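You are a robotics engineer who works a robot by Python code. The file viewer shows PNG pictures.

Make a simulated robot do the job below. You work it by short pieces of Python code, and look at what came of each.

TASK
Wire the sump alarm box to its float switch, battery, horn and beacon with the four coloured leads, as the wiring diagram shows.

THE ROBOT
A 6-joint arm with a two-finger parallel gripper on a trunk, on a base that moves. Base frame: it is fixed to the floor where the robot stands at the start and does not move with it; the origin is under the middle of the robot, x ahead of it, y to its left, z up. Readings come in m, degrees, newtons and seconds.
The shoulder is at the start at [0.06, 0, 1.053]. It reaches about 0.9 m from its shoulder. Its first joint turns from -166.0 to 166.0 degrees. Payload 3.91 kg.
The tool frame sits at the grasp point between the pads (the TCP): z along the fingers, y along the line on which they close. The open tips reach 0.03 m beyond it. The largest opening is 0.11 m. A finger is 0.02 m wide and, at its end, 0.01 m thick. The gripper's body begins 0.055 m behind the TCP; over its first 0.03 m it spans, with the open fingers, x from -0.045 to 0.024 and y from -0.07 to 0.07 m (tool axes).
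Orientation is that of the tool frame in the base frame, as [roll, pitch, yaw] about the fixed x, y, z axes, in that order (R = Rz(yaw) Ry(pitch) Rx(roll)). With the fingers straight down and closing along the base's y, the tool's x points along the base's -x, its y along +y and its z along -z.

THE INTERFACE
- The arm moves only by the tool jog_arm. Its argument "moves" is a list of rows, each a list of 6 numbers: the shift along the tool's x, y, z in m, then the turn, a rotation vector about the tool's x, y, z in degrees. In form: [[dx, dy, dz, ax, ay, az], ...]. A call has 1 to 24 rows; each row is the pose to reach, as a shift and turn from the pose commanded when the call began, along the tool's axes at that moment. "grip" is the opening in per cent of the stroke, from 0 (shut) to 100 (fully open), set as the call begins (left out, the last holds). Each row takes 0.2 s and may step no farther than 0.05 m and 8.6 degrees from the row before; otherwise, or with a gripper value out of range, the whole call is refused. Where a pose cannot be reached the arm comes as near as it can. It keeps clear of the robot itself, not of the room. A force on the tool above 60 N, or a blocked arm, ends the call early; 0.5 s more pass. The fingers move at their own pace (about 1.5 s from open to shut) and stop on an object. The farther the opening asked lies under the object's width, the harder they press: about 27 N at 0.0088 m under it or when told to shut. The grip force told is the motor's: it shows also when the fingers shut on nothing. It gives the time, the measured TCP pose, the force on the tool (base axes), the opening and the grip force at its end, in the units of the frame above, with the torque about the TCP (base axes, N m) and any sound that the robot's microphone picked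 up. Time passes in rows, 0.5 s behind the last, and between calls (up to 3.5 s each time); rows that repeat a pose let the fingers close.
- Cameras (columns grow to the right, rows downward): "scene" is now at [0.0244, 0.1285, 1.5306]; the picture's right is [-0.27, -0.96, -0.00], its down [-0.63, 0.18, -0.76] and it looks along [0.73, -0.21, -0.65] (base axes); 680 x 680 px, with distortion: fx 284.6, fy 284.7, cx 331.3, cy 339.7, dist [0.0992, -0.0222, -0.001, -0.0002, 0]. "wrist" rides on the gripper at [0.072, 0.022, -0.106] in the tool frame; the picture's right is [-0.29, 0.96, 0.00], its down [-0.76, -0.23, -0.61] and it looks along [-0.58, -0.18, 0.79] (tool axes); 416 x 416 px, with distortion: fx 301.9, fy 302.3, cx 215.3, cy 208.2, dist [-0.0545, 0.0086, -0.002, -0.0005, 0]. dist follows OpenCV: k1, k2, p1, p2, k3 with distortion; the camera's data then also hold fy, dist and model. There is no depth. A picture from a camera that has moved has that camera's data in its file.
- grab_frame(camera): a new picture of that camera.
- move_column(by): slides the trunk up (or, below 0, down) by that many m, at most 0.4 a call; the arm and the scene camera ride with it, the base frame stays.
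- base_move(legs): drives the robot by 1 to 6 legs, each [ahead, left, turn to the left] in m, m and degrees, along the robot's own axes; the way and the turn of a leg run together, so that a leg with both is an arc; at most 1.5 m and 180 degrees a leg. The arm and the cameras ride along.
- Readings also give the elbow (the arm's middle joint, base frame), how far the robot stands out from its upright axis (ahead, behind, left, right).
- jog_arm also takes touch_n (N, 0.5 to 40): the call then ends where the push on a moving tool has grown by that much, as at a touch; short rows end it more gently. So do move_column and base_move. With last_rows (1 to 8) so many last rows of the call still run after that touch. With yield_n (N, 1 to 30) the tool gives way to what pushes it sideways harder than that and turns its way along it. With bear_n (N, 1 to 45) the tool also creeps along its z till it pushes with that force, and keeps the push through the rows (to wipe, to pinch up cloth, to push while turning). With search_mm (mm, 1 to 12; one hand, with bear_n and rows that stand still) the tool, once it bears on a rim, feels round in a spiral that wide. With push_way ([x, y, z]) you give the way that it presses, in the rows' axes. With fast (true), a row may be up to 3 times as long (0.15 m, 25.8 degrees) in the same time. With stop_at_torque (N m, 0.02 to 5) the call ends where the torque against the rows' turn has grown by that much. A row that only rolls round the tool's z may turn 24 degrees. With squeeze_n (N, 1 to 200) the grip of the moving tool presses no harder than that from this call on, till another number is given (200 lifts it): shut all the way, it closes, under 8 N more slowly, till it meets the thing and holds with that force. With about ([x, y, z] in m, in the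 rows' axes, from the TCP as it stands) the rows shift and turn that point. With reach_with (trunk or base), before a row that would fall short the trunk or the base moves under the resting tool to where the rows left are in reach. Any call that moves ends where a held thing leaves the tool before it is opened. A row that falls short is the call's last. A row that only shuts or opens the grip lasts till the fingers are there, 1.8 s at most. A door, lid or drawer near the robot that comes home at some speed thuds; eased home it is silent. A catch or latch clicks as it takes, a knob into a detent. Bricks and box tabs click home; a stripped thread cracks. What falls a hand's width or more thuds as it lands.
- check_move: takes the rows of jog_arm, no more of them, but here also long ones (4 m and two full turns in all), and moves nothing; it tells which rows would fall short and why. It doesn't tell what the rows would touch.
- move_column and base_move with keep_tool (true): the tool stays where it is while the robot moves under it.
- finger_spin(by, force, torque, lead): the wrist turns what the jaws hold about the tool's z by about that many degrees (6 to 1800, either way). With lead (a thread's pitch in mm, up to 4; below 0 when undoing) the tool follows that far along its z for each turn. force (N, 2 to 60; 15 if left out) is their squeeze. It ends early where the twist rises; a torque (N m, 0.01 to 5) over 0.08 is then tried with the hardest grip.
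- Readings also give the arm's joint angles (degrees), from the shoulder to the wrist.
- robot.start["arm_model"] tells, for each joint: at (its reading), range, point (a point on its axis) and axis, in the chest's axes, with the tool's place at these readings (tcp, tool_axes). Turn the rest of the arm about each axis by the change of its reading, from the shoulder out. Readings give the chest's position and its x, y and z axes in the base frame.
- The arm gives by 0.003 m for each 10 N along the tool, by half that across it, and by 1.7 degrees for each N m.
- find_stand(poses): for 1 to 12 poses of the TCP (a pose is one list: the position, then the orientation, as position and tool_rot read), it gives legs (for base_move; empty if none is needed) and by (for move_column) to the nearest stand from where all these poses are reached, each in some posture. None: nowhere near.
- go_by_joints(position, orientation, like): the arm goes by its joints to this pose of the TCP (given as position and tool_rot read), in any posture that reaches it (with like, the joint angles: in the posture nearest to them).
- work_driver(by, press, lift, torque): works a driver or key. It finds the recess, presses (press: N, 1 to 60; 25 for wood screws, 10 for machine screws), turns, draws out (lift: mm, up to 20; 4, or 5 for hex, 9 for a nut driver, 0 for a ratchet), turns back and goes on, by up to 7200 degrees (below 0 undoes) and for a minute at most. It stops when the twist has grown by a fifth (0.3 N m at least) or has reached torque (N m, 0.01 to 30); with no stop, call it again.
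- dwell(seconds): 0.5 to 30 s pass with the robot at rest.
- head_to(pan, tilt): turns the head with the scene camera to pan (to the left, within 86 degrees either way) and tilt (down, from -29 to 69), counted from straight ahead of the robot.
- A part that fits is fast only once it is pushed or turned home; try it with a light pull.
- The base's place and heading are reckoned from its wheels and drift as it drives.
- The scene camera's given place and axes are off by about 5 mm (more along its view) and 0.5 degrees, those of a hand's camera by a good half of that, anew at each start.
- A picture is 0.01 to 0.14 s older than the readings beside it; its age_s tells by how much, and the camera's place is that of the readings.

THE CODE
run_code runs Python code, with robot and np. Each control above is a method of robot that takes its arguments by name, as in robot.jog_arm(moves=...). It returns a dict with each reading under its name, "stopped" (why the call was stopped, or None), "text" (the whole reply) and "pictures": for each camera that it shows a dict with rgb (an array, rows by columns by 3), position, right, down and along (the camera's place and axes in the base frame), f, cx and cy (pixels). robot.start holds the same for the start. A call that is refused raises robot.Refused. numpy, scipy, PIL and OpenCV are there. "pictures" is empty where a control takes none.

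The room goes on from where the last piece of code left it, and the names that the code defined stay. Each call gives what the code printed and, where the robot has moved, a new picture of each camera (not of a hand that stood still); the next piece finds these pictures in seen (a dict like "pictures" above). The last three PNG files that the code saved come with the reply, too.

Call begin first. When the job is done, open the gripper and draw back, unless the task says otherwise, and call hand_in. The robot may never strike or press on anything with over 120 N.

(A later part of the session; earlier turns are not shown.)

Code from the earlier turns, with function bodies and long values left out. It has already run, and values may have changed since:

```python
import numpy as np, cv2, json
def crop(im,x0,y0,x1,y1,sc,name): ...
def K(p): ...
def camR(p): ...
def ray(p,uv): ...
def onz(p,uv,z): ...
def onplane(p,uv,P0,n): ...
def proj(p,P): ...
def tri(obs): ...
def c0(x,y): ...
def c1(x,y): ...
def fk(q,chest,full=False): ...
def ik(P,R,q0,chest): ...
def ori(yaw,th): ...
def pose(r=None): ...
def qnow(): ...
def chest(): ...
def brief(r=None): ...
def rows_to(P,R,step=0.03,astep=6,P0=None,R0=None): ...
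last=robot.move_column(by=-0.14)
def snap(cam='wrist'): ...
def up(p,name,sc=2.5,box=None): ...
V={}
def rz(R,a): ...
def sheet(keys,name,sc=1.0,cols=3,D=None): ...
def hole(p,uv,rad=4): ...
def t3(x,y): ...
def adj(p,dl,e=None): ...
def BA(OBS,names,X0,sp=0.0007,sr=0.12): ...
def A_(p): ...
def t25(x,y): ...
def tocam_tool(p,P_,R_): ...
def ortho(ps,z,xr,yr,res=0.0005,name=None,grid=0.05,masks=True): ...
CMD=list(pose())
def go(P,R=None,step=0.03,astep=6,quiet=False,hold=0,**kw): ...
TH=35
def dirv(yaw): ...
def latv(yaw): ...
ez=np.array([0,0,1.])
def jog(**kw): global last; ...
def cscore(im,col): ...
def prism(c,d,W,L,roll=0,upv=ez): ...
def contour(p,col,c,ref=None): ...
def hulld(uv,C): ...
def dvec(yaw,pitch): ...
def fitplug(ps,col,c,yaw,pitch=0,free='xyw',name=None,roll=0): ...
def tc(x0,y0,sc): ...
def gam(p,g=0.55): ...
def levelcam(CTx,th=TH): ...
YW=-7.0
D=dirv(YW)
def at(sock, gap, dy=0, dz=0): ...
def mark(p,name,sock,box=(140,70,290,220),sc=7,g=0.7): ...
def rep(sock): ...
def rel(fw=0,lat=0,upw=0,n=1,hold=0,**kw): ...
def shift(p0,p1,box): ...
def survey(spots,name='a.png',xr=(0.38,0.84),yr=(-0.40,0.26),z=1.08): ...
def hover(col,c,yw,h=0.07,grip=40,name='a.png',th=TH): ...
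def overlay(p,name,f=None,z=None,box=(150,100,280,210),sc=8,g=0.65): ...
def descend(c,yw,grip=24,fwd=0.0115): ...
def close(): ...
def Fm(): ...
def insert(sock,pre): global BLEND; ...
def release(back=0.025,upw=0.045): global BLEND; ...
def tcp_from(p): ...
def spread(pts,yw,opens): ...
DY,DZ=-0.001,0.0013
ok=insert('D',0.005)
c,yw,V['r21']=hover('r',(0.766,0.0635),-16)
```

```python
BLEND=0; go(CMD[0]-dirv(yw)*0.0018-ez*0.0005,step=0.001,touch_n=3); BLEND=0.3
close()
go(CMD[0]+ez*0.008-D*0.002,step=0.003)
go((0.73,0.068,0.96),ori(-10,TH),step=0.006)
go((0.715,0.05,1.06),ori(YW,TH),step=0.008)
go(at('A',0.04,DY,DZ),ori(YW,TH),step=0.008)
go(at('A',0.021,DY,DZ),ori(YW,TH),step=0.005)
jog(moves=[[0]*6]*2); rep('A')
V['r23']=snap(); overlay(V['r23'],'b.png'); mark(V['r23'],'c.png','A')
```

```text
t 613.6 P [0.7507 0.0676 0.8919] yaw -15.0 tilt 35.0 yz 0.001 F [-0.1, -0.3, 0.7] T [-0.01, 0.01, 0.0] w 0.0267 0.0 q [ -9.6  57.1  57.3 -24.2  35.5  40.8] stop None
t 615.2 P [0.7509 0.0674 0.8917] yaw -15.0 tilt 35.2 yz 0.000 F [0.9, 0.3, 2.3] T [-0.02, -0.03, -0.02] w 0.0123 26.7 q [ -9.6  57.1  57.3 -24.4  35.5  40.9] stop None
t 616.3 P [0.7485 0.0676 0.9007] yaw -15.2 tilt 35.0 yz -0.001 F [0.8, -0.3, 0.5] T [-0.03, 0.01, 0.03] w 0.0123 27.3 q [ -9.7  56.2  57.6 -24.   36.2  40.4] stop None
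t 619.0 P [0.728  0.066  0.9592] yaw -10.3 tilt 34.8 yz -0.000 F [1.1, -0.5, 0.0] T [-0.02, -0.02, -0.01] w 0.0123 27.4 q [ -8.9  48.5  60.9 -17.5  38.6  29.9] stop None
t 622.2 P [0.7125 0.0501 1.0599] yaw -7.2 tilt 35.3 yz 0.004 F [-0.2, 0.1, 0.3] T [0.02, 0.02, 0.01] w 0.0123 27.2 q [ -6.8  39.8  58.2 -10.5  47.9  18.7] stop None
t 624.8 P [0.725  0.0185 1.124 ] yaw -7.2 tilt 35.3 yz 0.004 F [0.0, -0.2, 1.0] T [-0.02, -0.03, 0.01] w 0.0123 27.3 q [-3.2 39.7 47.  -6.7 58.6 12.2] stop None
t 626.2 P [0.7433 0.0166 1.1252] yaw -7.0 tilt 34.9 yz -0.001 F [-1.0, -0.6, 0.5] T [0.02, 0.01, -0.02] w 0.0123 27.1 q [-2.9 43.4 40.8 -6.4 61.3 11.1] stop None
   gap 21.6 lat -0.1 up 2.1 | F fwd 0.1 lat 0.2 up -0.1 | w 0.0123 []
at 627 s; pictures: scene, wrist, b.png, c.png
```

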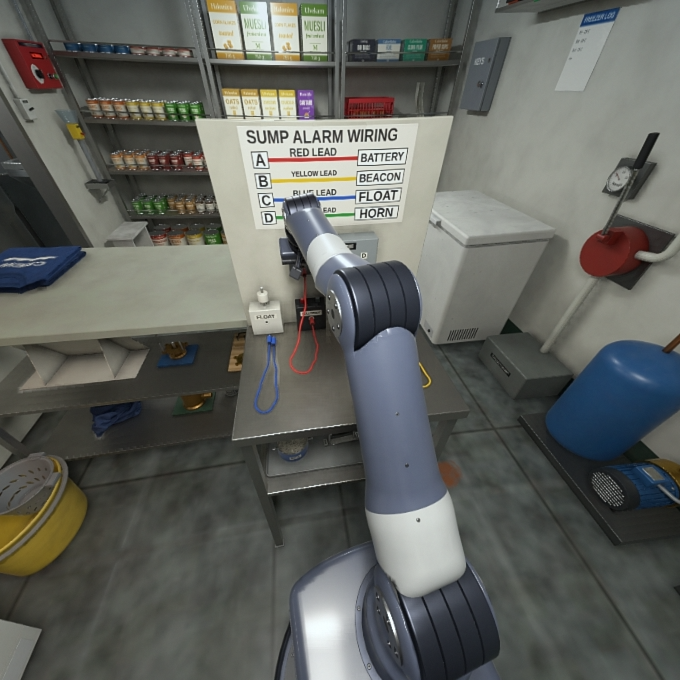

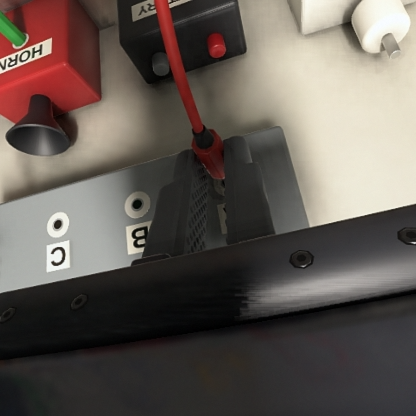

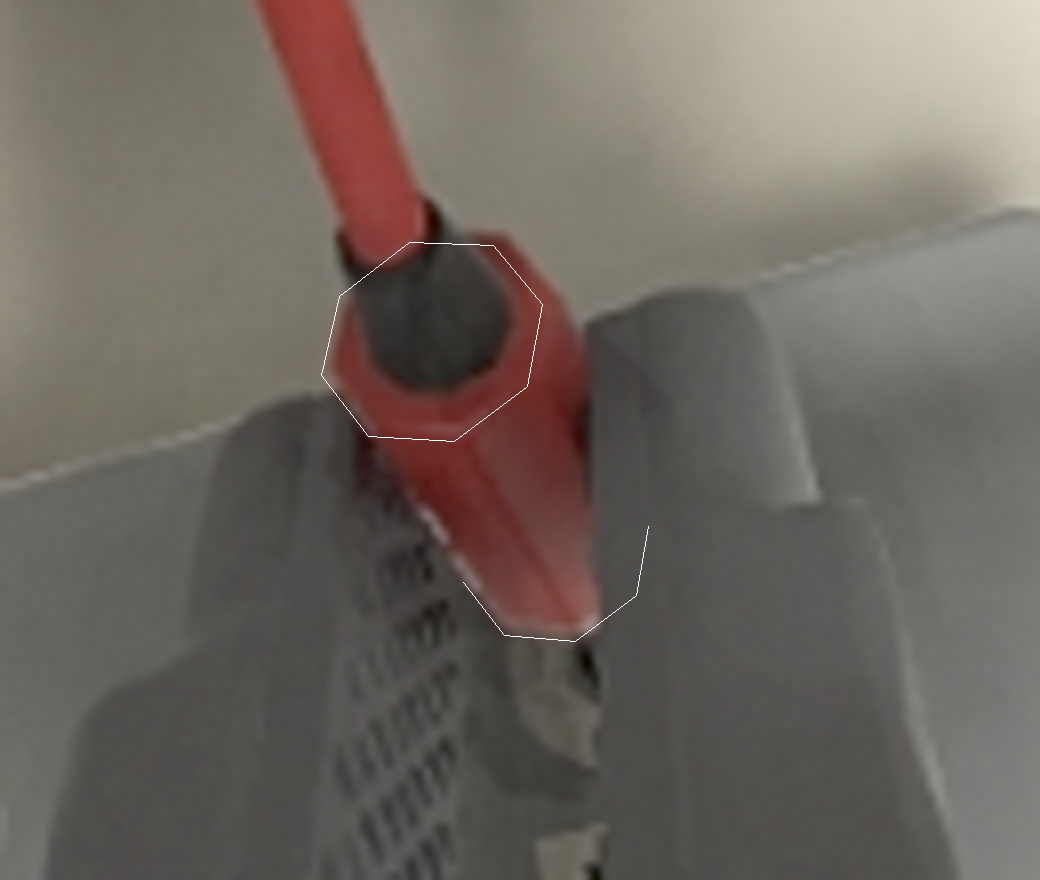

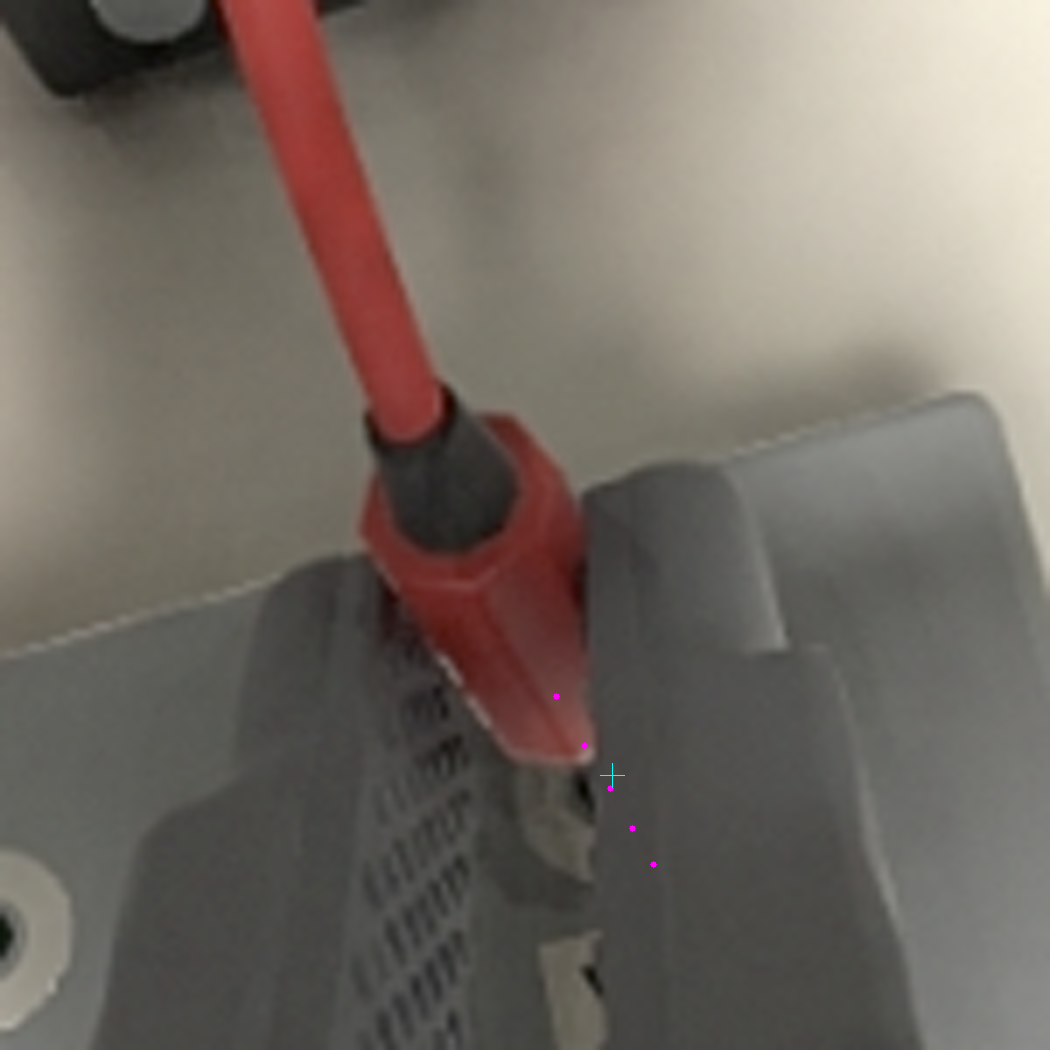

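```python
def insert(sock,pre):
    global BLEND
    BLEND=0
    rel(pre,0,0,n=max(1,int(pre/0.003)),hold=3); rep(sock)
    snapped=False
    for i in range(22):
        F=Fm(); cl=np.clip(F[1]/5000,-0.0006,0.0006) if abs(F[1])>1 else 0; cu=np.clip(F[2]/6000,-0.0005,0.0005) if abs(F[2])>1.5 else 0
        rel(0.0015,cl,cu,n=2,hold=3); rep(sock)
        if 'snap' in last['text'] or 'click' in last['text']: snapped=True
        if last['stopped']: print(last['stopped']); return False
        if snapped and Fm()[0]<-12: break
        if not snapped and Fm()[0]<-17: print('no snap'); return False
    if not snapped: return False
    rel(Fm()[0]/2400,0,0,n=2,hold=3); rep(sock)
    for i in range(8):
        if Fm()[0]>1.8: break
        rel(-0.0006,0,0,hold=3); rep(sock)
    print('pull',Fm()[0])
    rel((Fm()[0]+5)/2600,0,0,hold=3); rep(sock)   # leave it pressed home
    rel(Fm()[0]/3000,0,0,hold=3); rep(sock)
    return True
ok=insert('A',0.007); print(ok)
if ok:
    V['r24']=release(); up(V['r24'],'b.png',3,(0,0,416,290))
    go((0.62,0.06,1.22),ori(YW,20),grip=100); go((0.52,0.09,1.20),ori(YW,0)); V['o3']=snap()
    go((0.52,0.20,1.20),ori(YW,0)); V['o4']=snap()
    p=snap('scene'); up(p,'a.png',6,(220,230,420,430)); sheet(['o3','o4'],'c.png',sc=1.8,cols=2)
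```

```text
gap 13.7 lat -1.2 up 1.8 | F fwd -0.2 lat -0.0 up 0.0 | w 0.0123 []
   gap 12.6 lat 0.6 up 0.5 | F fwd -0.2 lat 0.2 up -0.0 | w 0.0123 []
   gap 10.7 lat -0.9 up 1.0 | F fwd -0.5 lat 0.1 up -0.1 | w 0.0123 []
   gap 10.4 lat -1.5 up 1.2 | F fwd -1.8 lat -1.1 up -0.6 | w 0.0123 []
   gap 8.4 lat -1.6 up 1.1 | F fwd -3.2 lat -0.0 up 0.1 | w 0.0123 []
   gap 7.6 lat -1.4 up 2.3 | F fwd -5.1 lat -1.7 up 0.3 | w 0.0123 []
   gap 6.5 lat -1.7 up 2.9 | F fwd -5.8 lat -1.6 up -0.2 | w 0.0123 []
   gap 6.1 lat -1.9 up 2.9 | F fwd -7.2 lat -0.5 up -0.7 | w 0.0123 []
   gap 5.1 lat -2.1 up 1.9 | F fwd -9.9 lat -0.1 up -0.5 | w 0.0123 []
   gap 4.5 lat -2.0 up 2.6 | F fwd -11.3 lat -0.6 up -1.1 | w 0.0123 []
   gap 3.3 lat -0.3 up 1.1 | F fwd -9.3 lat -1.0 up -0.5 | w 0.0123 []
   gap 1.6 lat -1.4 up 2.0 | F fwd -9.4 lat -0.1 up 0.8 | w 0.0123 ['heard: snap']
   gap 1.3 lat -1.4 up 2.2 | F fwd -14.7 lat -1.2 up 0.5 | w 0.0123 []
   gap 1.8 lat -1.5 up 1.7 | F fwd -0.3 lat -0.3 up 2.0 | w 0.0123 []
   gap 1.9 lat -1.5 up 1.7 | F fwd 3.9 lat 0.7 up 1.2 | w 0.0123 []
pull 3.8577002776705913
   gap 1.7 lat -1.5 up 1.9 | F fwd -4.8 lat 0.4 up 0.7 | w 0.0123 []
   gap 1.8 lat -1.5 up 1.8 | F fwd -2.4 lat 0.7 up 2.3 | w 0.0123 []
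True
t 648.0 P [0.7387 0.0147 1.1691] yaw -6.9 tilt 35.0 yz -0.001 F [-0.5, -0.1, 0.7] T [-0.01, 0.0, 0.01] w 0.0304 0.1 q [-2.9 43.1 33.7 -6.  68.7 10.1] stop None
t 649.6 P [0.6195 0.0621 1.2225] yaw -7.0 tilt 19.9 yz -0.000 F [0.0, -0.6, 0.0] T [0.02, 0.01, 0.0] w 0.1099 0.1 q [-8.1 32.  38.1 -5.1 90.6 14.2] stop None
t 650.9 P [0.519  0.0893 1.2012] yaw -7.2 tilt -0.1 yz 0.003 F [0.5, 1.3, -1.0] T [-0.02, 0.03, -0.01] w 0.1099 0.2 q [-10.9  26.4  47.9   0.3 105.6  18.1] stop None
t 652.3 P [0.5195 0.2009 1.2003] yaw -7.2 tilt -0.1 yz 0.000 F [0.3, -0.6, -0.6] T [0.0, -0.02, 0.0] w 0.1099 0.0 q [-23.6  33.   38.3   0.  108.7  30.7] stop None
at 652 s; pictures: scene, wrist, b.png, a.png, c.png
```

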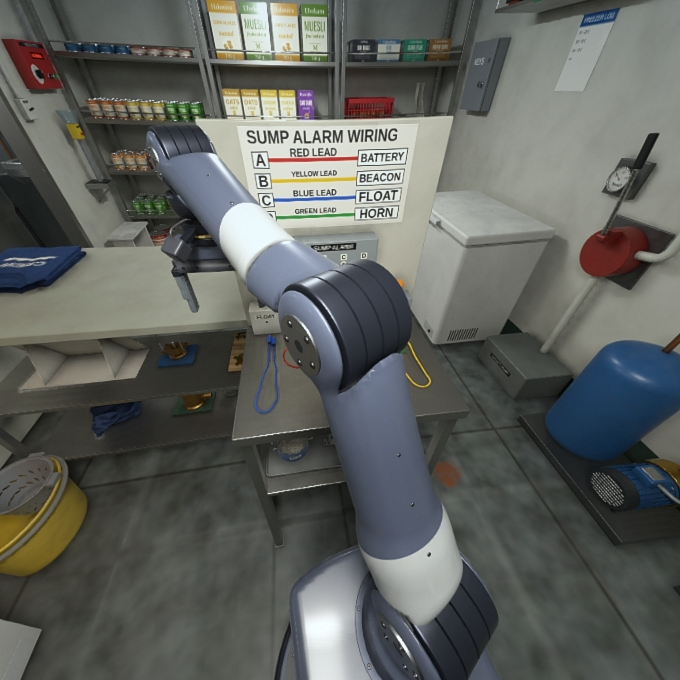

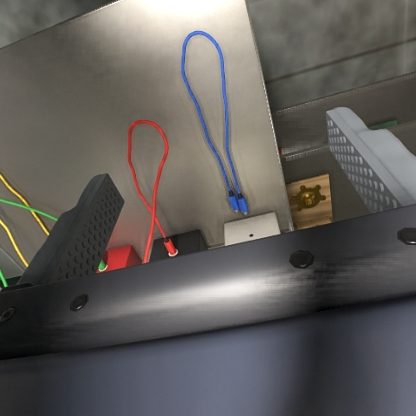

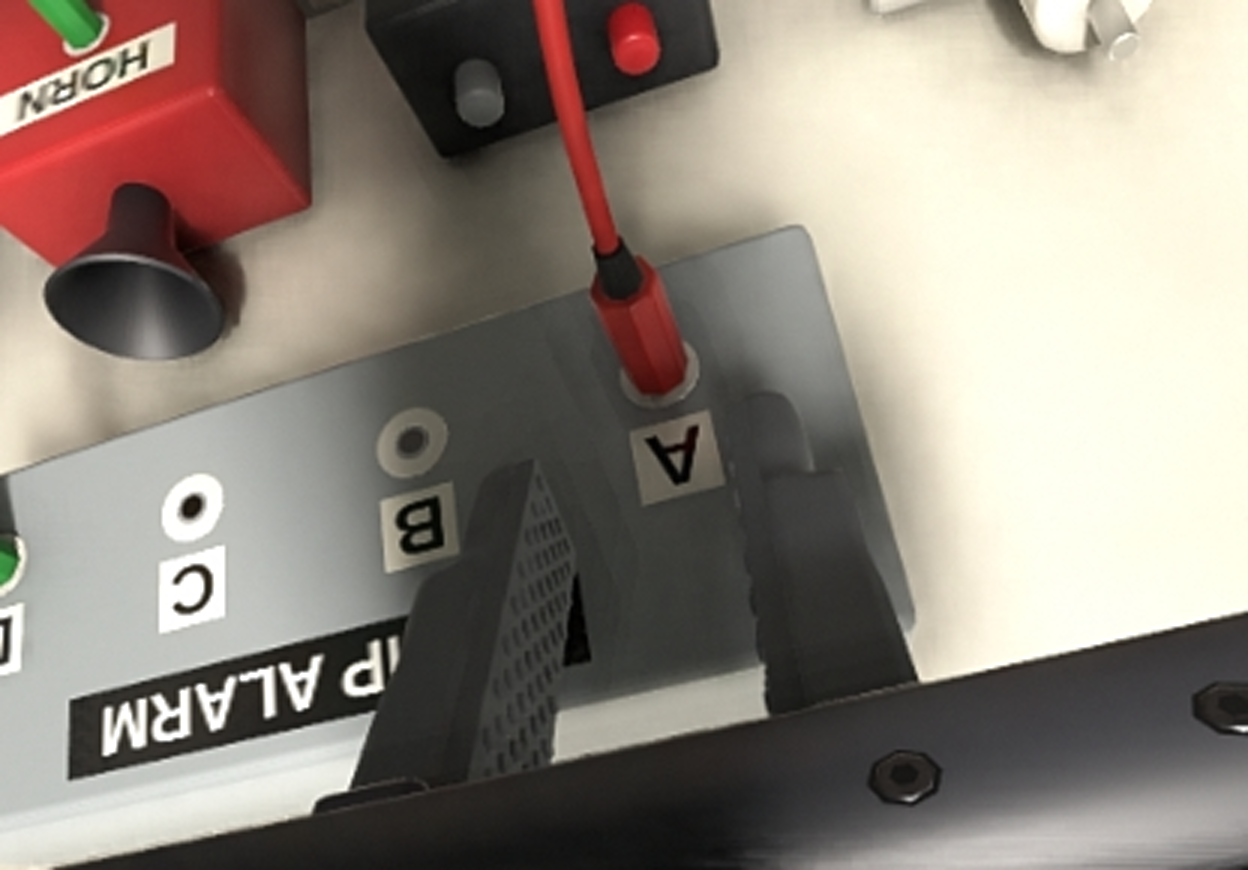

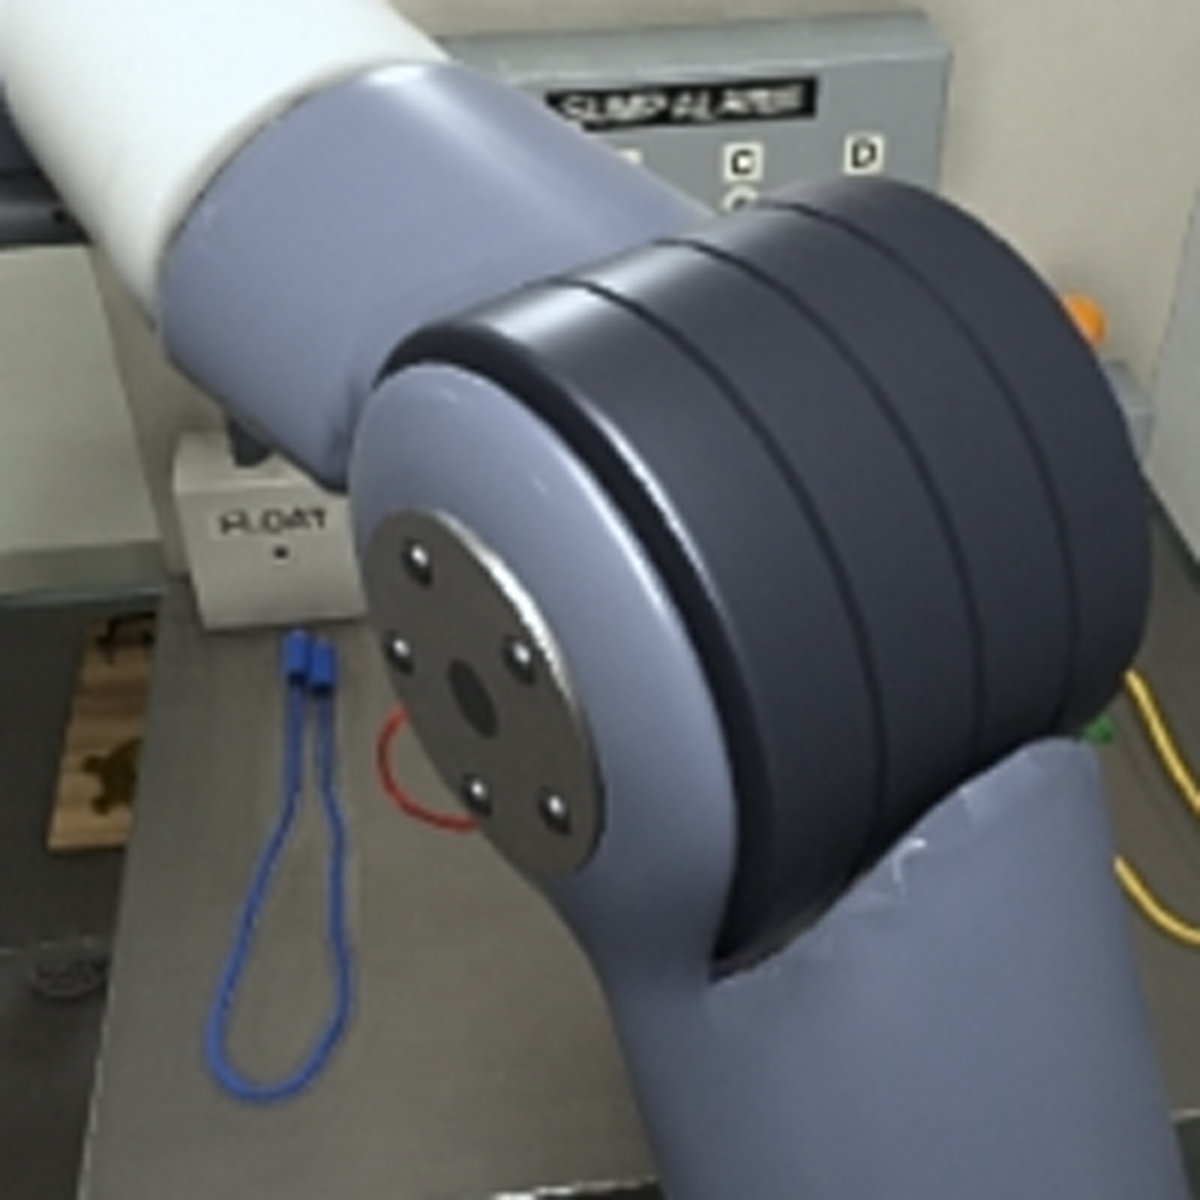

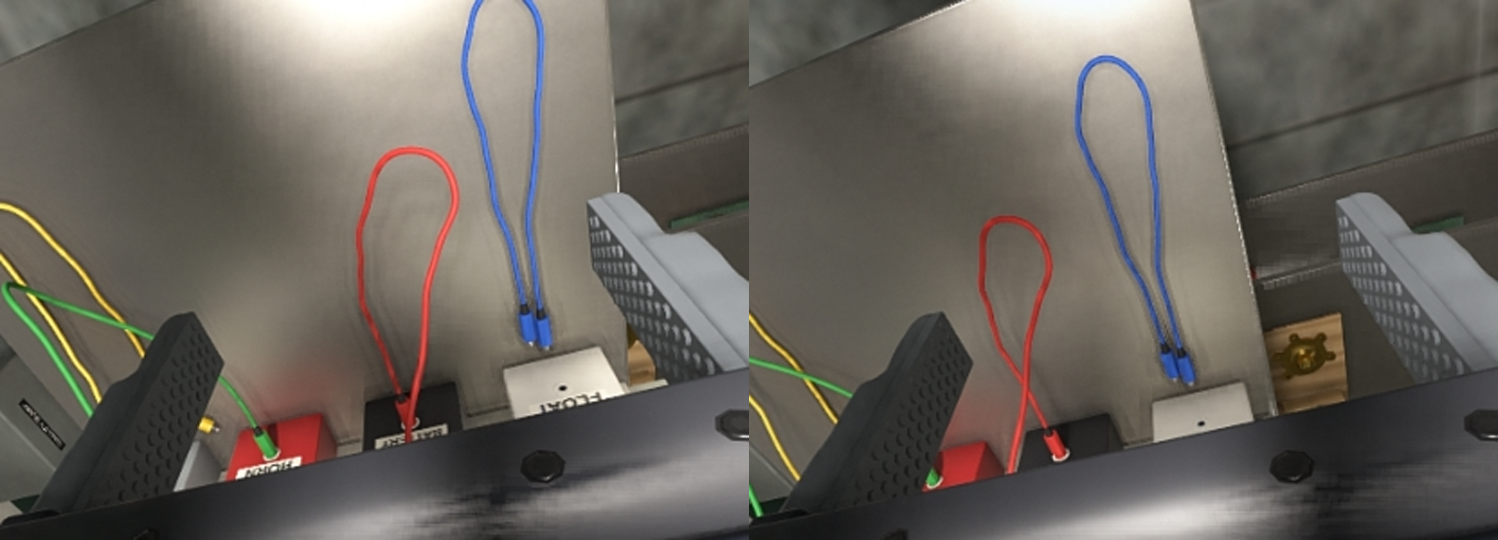

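```python
def t18(x,y): return ((x+.5)/1.8-.5,(y+.5)/1.8-.5)
print(tri([(A_(V['o3']),t18(457,195)),(A_(V['o4']),t18(301,265))]), tri([(A_(V['o3']),t18(410,150)),(A_(V['o4']),t18(256,218))]))
print('green apex',tri([(A_(V['o1']),t18(400,117)),(A_(V['o2']),t18(180,190))]))
go((0.58,0.19,1.05),ori(-9,15),grip=0)
go((0.60,0.165,0.96),ori(-9,20),step=0.02); V['b6']=snap()
ortho([A_(V['b6'])],0.866,(0.52,0.78),(0.08,0.24),res=0.0003,name='a.png',grid=0.02,masks=False);
```

```text
(array([0.5726, 0.1145, 0.9816]), [0.0012661541740925611, 0.0012661541740927435]) (array([0.5395, 0.0973, 0.9637]), [0.0005415379872239147, 0.0005415379872240271])
green apex (array([ 0.505 , -0.1937,  0.9698]), [0.00021459136103484962, 0.00021459136103477164])
t 654.0 P [0.5786 0.1886 1.0496] yaw -9.1 tilt 14.8 yz 0.002 F [0.1, 0.6, 1.1] T [0.0, 0.02, -0.01] w 0.0001 19.3 q [-22.8  33.6  64.3  -8.2  69.5  33.9] stop None
t 655.4 P [0.6012 0.1649 0.9593] yaw -9.0 tilt 20.0 yz -0.002 F [-0.7, -0.5, 0.5] T [-0.02, -0.03, 0.02] w 0.0001 19.4 q [-20.4  38.6  73.8 -12.7  50.6  36.1] stop None
at 655 s; pictures: scene, wrist, a.png
```

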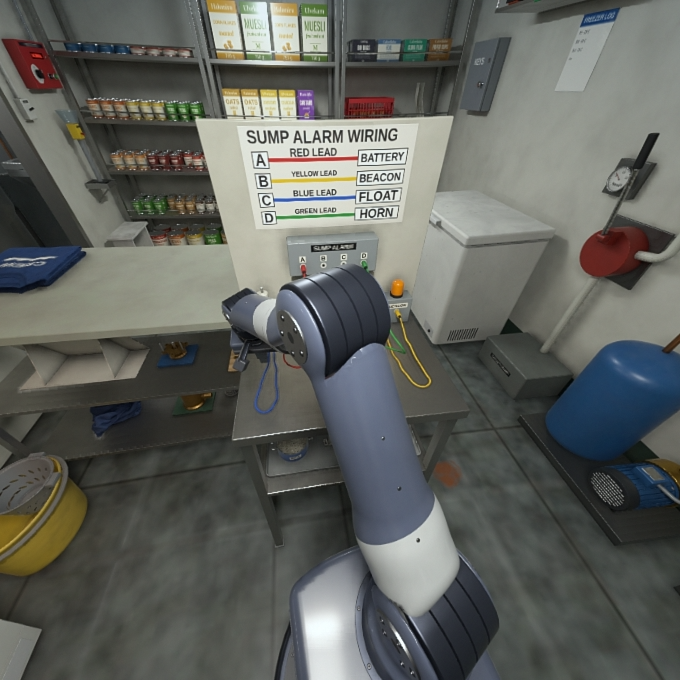

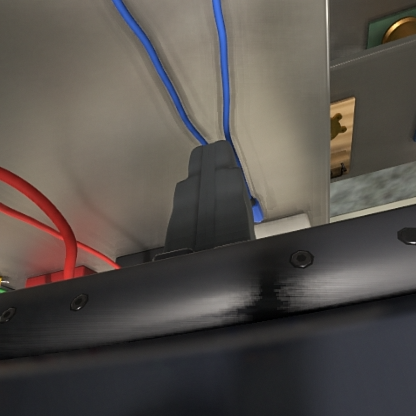

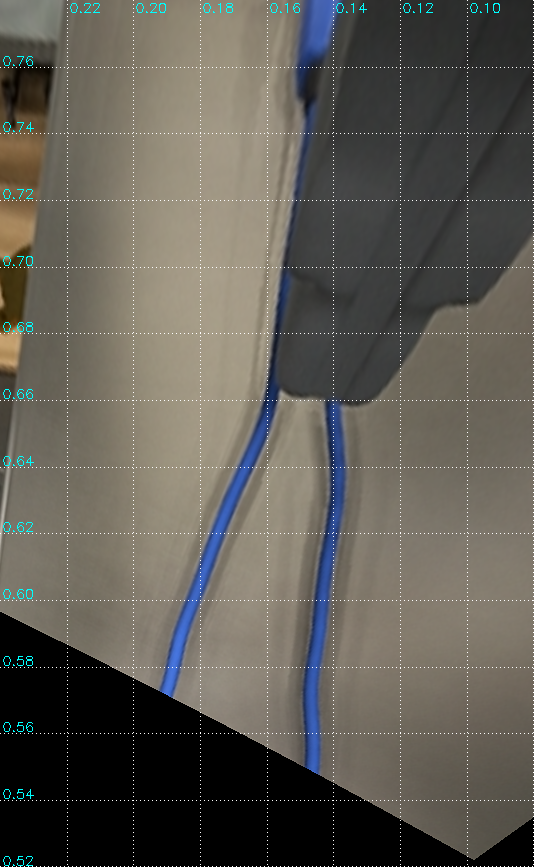

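```python
yw=-9
go((0.612,0.160,0.925),ori(yw,20),step=0.008,touch_n=4)
go((0.612,0.160,0.8945),ori(yw,20),step=0.003,touch_n=4)
pts=[(0.612,0.160),(0.650,0.151),(0.685,0.146),(0.715,0.141)]; opens=[22,20,18,26]
for i,((x,y),g) in enumerate(zip(pts,opens)):
    if i: go((x,y,0.8945),ori(yw,20),step=0.004,touch_n=4)
    if last['stopped']: break
    for gg in np.linspace(0,g,4)[1:]: jog(moves=[[0]*6]*2,grip=float(round(gg)))
    V['bs%d'%i]=snap()
    if i<3: jog(moves=[[0]*6]*2,grip=0)
sheet(['bs0','bs1','bs2','bs3'],'a.png',sc=1.6,cols=2)
```

```text
t 657.2 P [0.6135 0.1607 0.9249] yaw -9.1 tilt 20.0 yz -0.002 F [-1.0, 0.3, -0.1] T [0.03, 0.01, 0.06] w 0.0001 19.0 q [-19.6  42.5  73.6 -13.1  46.8  36.2] stop None
t 659.7 P [0.6133 0.1615 0.8945] yaw -9.0 tilt 20.0 yz -0.002 F [0.4, -0.4, 0.0] T [0.01, -0.01, 0.02] w 0.0001 19.0 q [-19.5  45.1  75.1 -14.1  42.8  37.5] stop None
t 670.5 P [0.6502 0.1513 0.8939] yaw -9.0 tilt 20.0 yz 0.005 F [-0.3, 0.1, 0.3] T [0.01, 0.0, -0.01] w 0.0 21.2 q [-17.2  49.4  67.  -11.9  46.   33.3] stop None
t 676.0 P [0.6857 0.1461 0.8948] yaw -9.1 tilt 20.2 yz -0.003 F [-0.1, -0.3, 0.0] T [0.0, 0.0, 0.0] w 0.0 21.6 q [-15.8  53.9  58.4 -11.1  49.8  30.7] stop None
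t 686.2 P [0.7143 0.1406 0.8934] yaw -9.2 tilt 19.9 yz -0.002 F [-0.9, 0.4, 0.1] T [0.01, 0.0, -0.01] w 0.0001 21.6 q [-14.5  58.4  49.9  -9.7  53.7  28. ] stop None
at 698 s; pictures: scene, wrist, a.png
```

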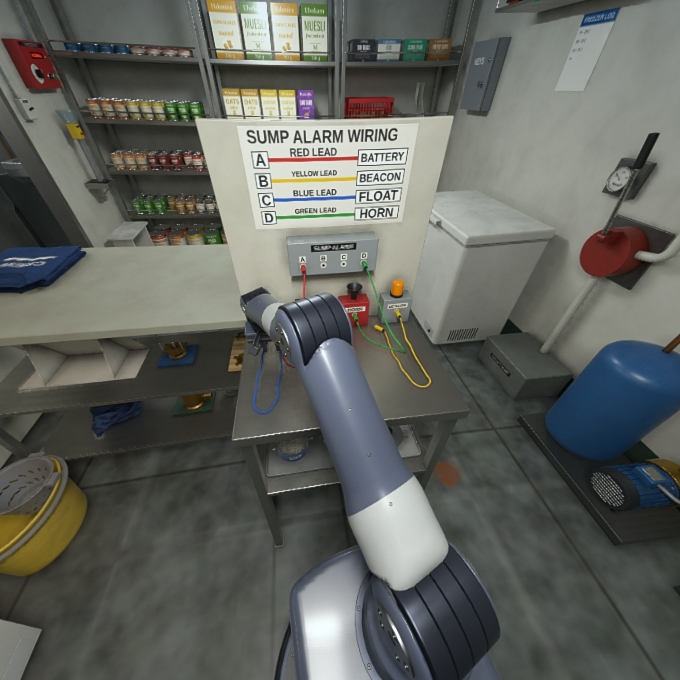

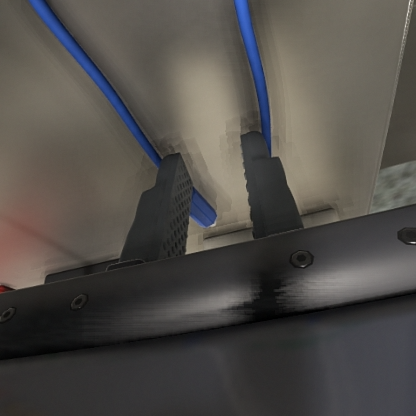

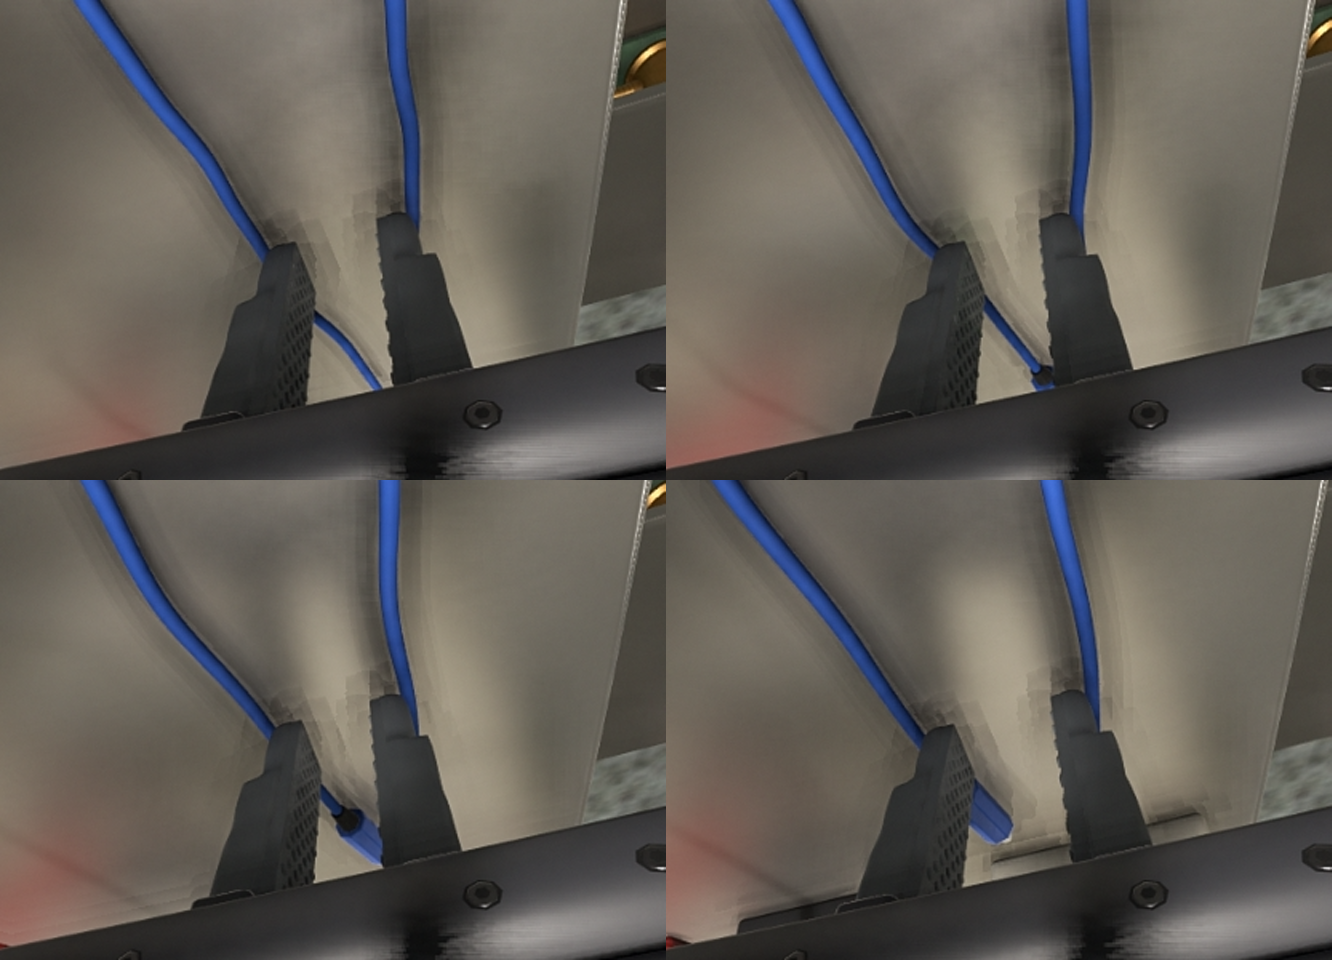

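```python
jog(moves=[[0]*6]*2,grip=10)
go((0.715,0.142,0.955),ori(-9,20),step=0.012,touch_n=4); jog(moves=[[0]*6]*2,grip=80); V['b7']=snap()
ortho([A_(V['b7'])],0.867,(0.68,0.83),(0.05,0.21),res=0.0002,name='a.png',grid=0.02,masks=False);
print(tcp_from(V['b7']),CMD[0])
```

```text
t 701.8 P [0.7141 0.1414 0.9542] yaw -9.0 tilt 20.2 yz 0.003 F [-0.6, 0.5, 0.0] T [-0.03, 0.02, 0.01] w 0.0108 0.1 q [-14.5  54.3  46.7  -9.   60.6  26.7] stop None
[0.7129 0.1413 0.9533] [0.7145 0.1417 0.9545]
at 703 s; pictures: scene, wrist, a.png
```

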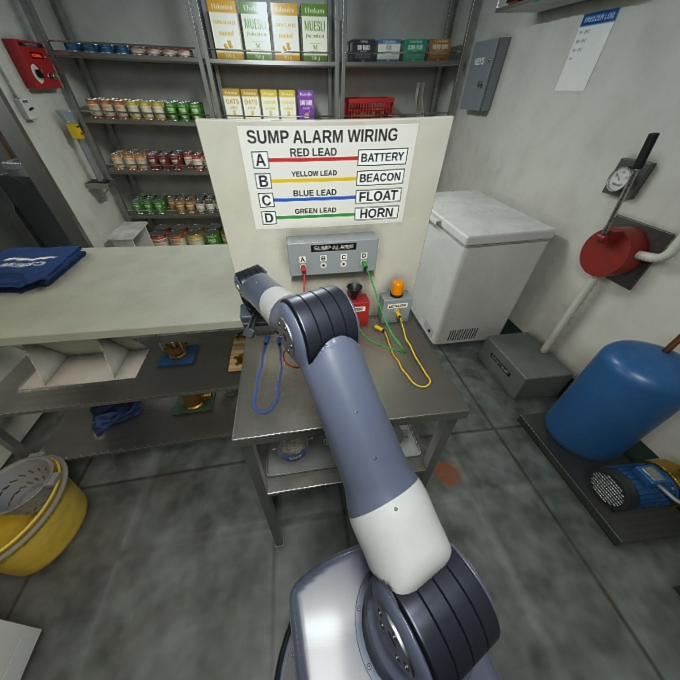

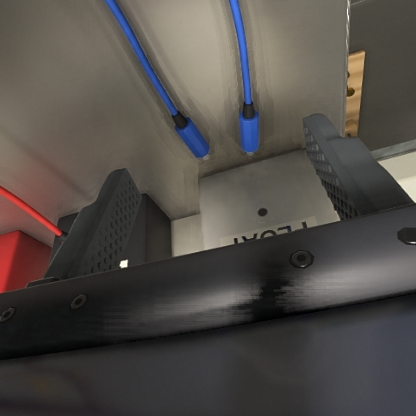

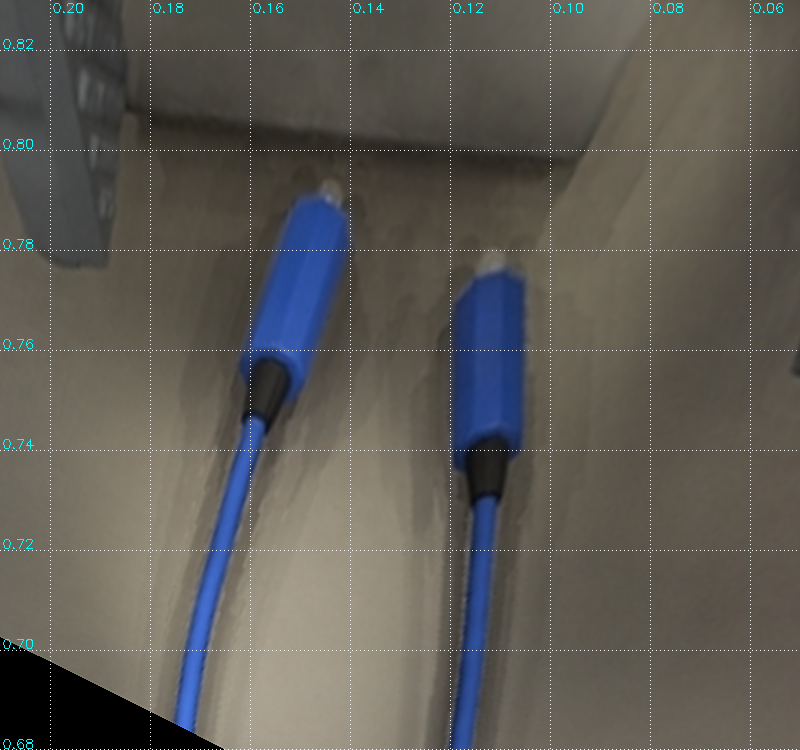

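```python
c,yw,V['b8']=hover('b',(0.754,0.112),-3)
V['b9']=descend(c,yw-3)
close()
go(CMD[0]+ez*0.004,step=0.002)
go((0.741,0.090,0.895),ori(-20,TH),step=0.004,astep=2,touch_n=4)
go((0.741,0.090,0.892),ori(-20,TH),step=0.001,touch_n=4)
jog(moves=[[0]*6]*3,grip=24)
go((0.741,0.092,0.94),ori(-20,TH),step=0.01,touch_n=4)
c,yw,V['b10']=hover('b',(0.768,0.1515),-18)
```

```text
t 704.5 P [0.7408 0.112  0.9609] yaw -2.9 tilt 35.1 yz 0.001 F [0.8, -0.1, 0.1] T [0.0, 0.0, -0.01] w 0.0437 0.1 q [-11.7  50.7  56.6 -13.3  39.   22.5] stop None
{'x': 753.62, 'y': 113.82, 'z': 868.0, 'w': -0.99, 'p': 0.0, 'W': 12.0, 'L': 30.0, 'r': 20.0} med 0.16 p90 0.37
t 708.4 P [0.7426 0.1143 0.8932] yaw -4.0 tilt 35.0 yz -0.001 F [0.9, 0.4, -0.3] T [0.01, -0.02, 0.02] w 0.027 0.1 q [-12.2  56.1  59.1 -17.7  32.   28.5] stop None
t 710.0 P [0.7427 0.1138 0.8931] yaw -4.0 tilt 35.0 yz -0.003 F [-0.5, -0.2, -0.4] T [-0.01, 0.0, 0.03] w 0.0125 27.2 q [-12.2  56.1  59.1 -17.7  32.1  28.4] stop None
t 711.1 P [0.7438 0.1154 0.8948] yaw -4.0 tilt 35.0 yz -0.003 F [0.7, 0.1, -0.3] T [-0.02, -0.02, -0.02] w 0.0125 26.1 q [-12.2  56.   58.8 -17.5  32.5  28.2] stop None
t 713.4 P [0.7397 0.0892 0.8942] yaw -20.0 tilt 34.8 yz -0.003 F [0.1, -0.7, 0.4] T [0.02, -0.03, 0.01] w 0.0125 26.4 q [-12.8  57.   57.  -29.3  39.4  51.2] stop None
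t 714.4 P [0.7415 0.0911 0.8923] yaw -20.1 tilt 34.9 yz -0.001 F [-0.7, 1.6, 1.1] T [0.0, -0.01, -0.02] w 0.0125 27.0 q [-12.8  57.3  56.7 -29.3  39.4  51.2] stop None
t 717.7 P [0.7397 0.0918 0.9412] yaw -20.0 tilt 35.1 yz 0.006 F [0.5, -0.6, 0.2] T [0.0, 0.01, -0.03] w 0.0265 0.0 q [-13.   53.3  55.6 -26.7  43.4  48.1] stop None
t 718.9 P [0.7567 0.1546 0.961 ] yaw -18.3 tilt 35.0 yz 0.000 F [-0.6, -0.6, 0.7] T [0.02, 0.02, -0.01] w 0.0446 0.1 q [-18.2  57.5  43.8 -25.5  52.1  47.5] stop None
{'x': 769.35, 'y': 152.42, 'z': 868.0, 'w': -17.52, 'p': 0.0, 'W': 12.0, 'L': 30.0, 'r': 20.0} med 0.14 p90 0.39
at 719 s; pictures: scene, wrist, a.png
```

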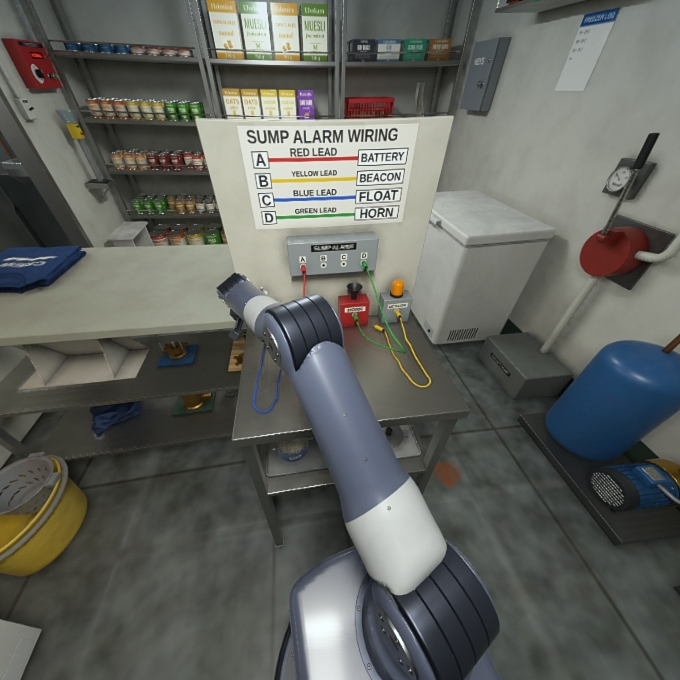

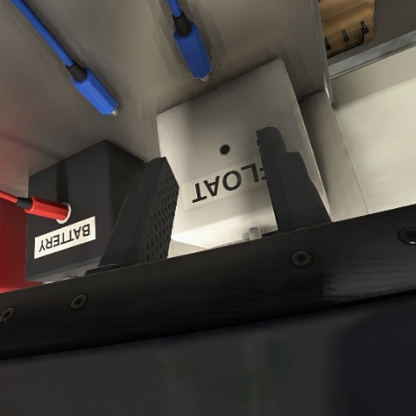

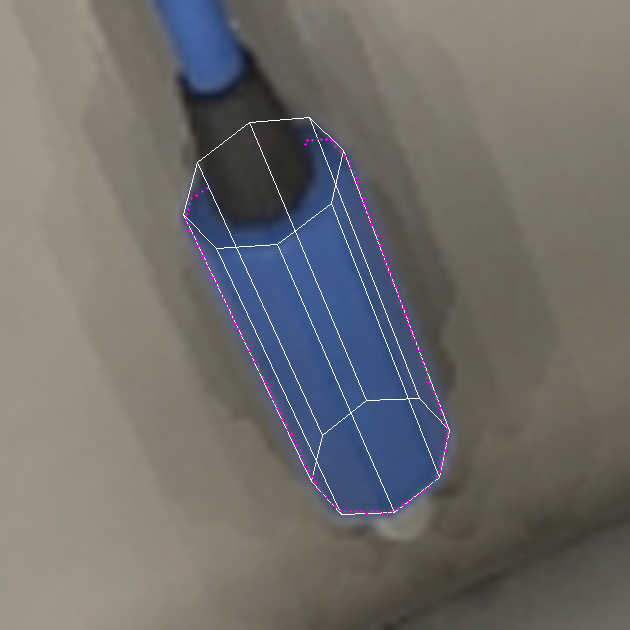

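```python
V['b11']=descend(c,yw,fwd=0.012); overlay(V['b11'],'a.png')
close()
go(CMD[0]+ez*0.02-D*0.002,step=0.005)
go(at('float',0.021,DY,DZ),ori(YW,TH),step=0.005,astep=2)
jog(moves=[[0]*6]*2); rep('float')
V['b12']=snap(); overlay(V['b12'],'b.png'); mark(V['b12'],'c.png','float')
```

```text
t 723.0 P [0.7568 0.1559 0.891 ] yaw -17.6 tilt 34.9 yz 0.000 F [0.1, 0.0, 0.5] T [0.03, 0.02, -0.05] w 0.0262 0.0 q [-18.1  62.2  47.3 -28.6  44.6  51.8] stop None
t 724.6 P [0.758  0.1553 0.8921] yaw -17.4 tilt 34.9 yz -0.001 F [-0.9, -0.5, 0.2] T [0.0, 0.02, 0.01] w 0.0125 27.2 q [-18.   62.2  47.2 -28.3  44.4  51.1] stop None
t 726.1 P [0.7559 0.1553 0.9117] yaw -17.2 tilt 35.0 yz 0.000 F [-0.7, -0.6, 0.0] T [-0.03, -0.01, 0.01] w 0.0125 26.6 q [-18.1  60.3  47.2 -27.4  46.2  49.9] stop None
t 727.6 P [0.759  0.1473 0.9369] yaw -7.0 tilt 35.2 yz -0.001 F [-0.3, 0.3, 0.3] T [0.02, 0.01, -0.03] w 0.0125 27.2 q [-15.5  57.   49.3 -19.2  42.2  33.1] stop None
   gap 22.2 lat -0.5 up 2.1 | F fwd 0.0 lat -0.0 up 0.1 | w 0.0125 []
at 728 s; pictures: scene, wrist, a.png, b.png, c.png
```

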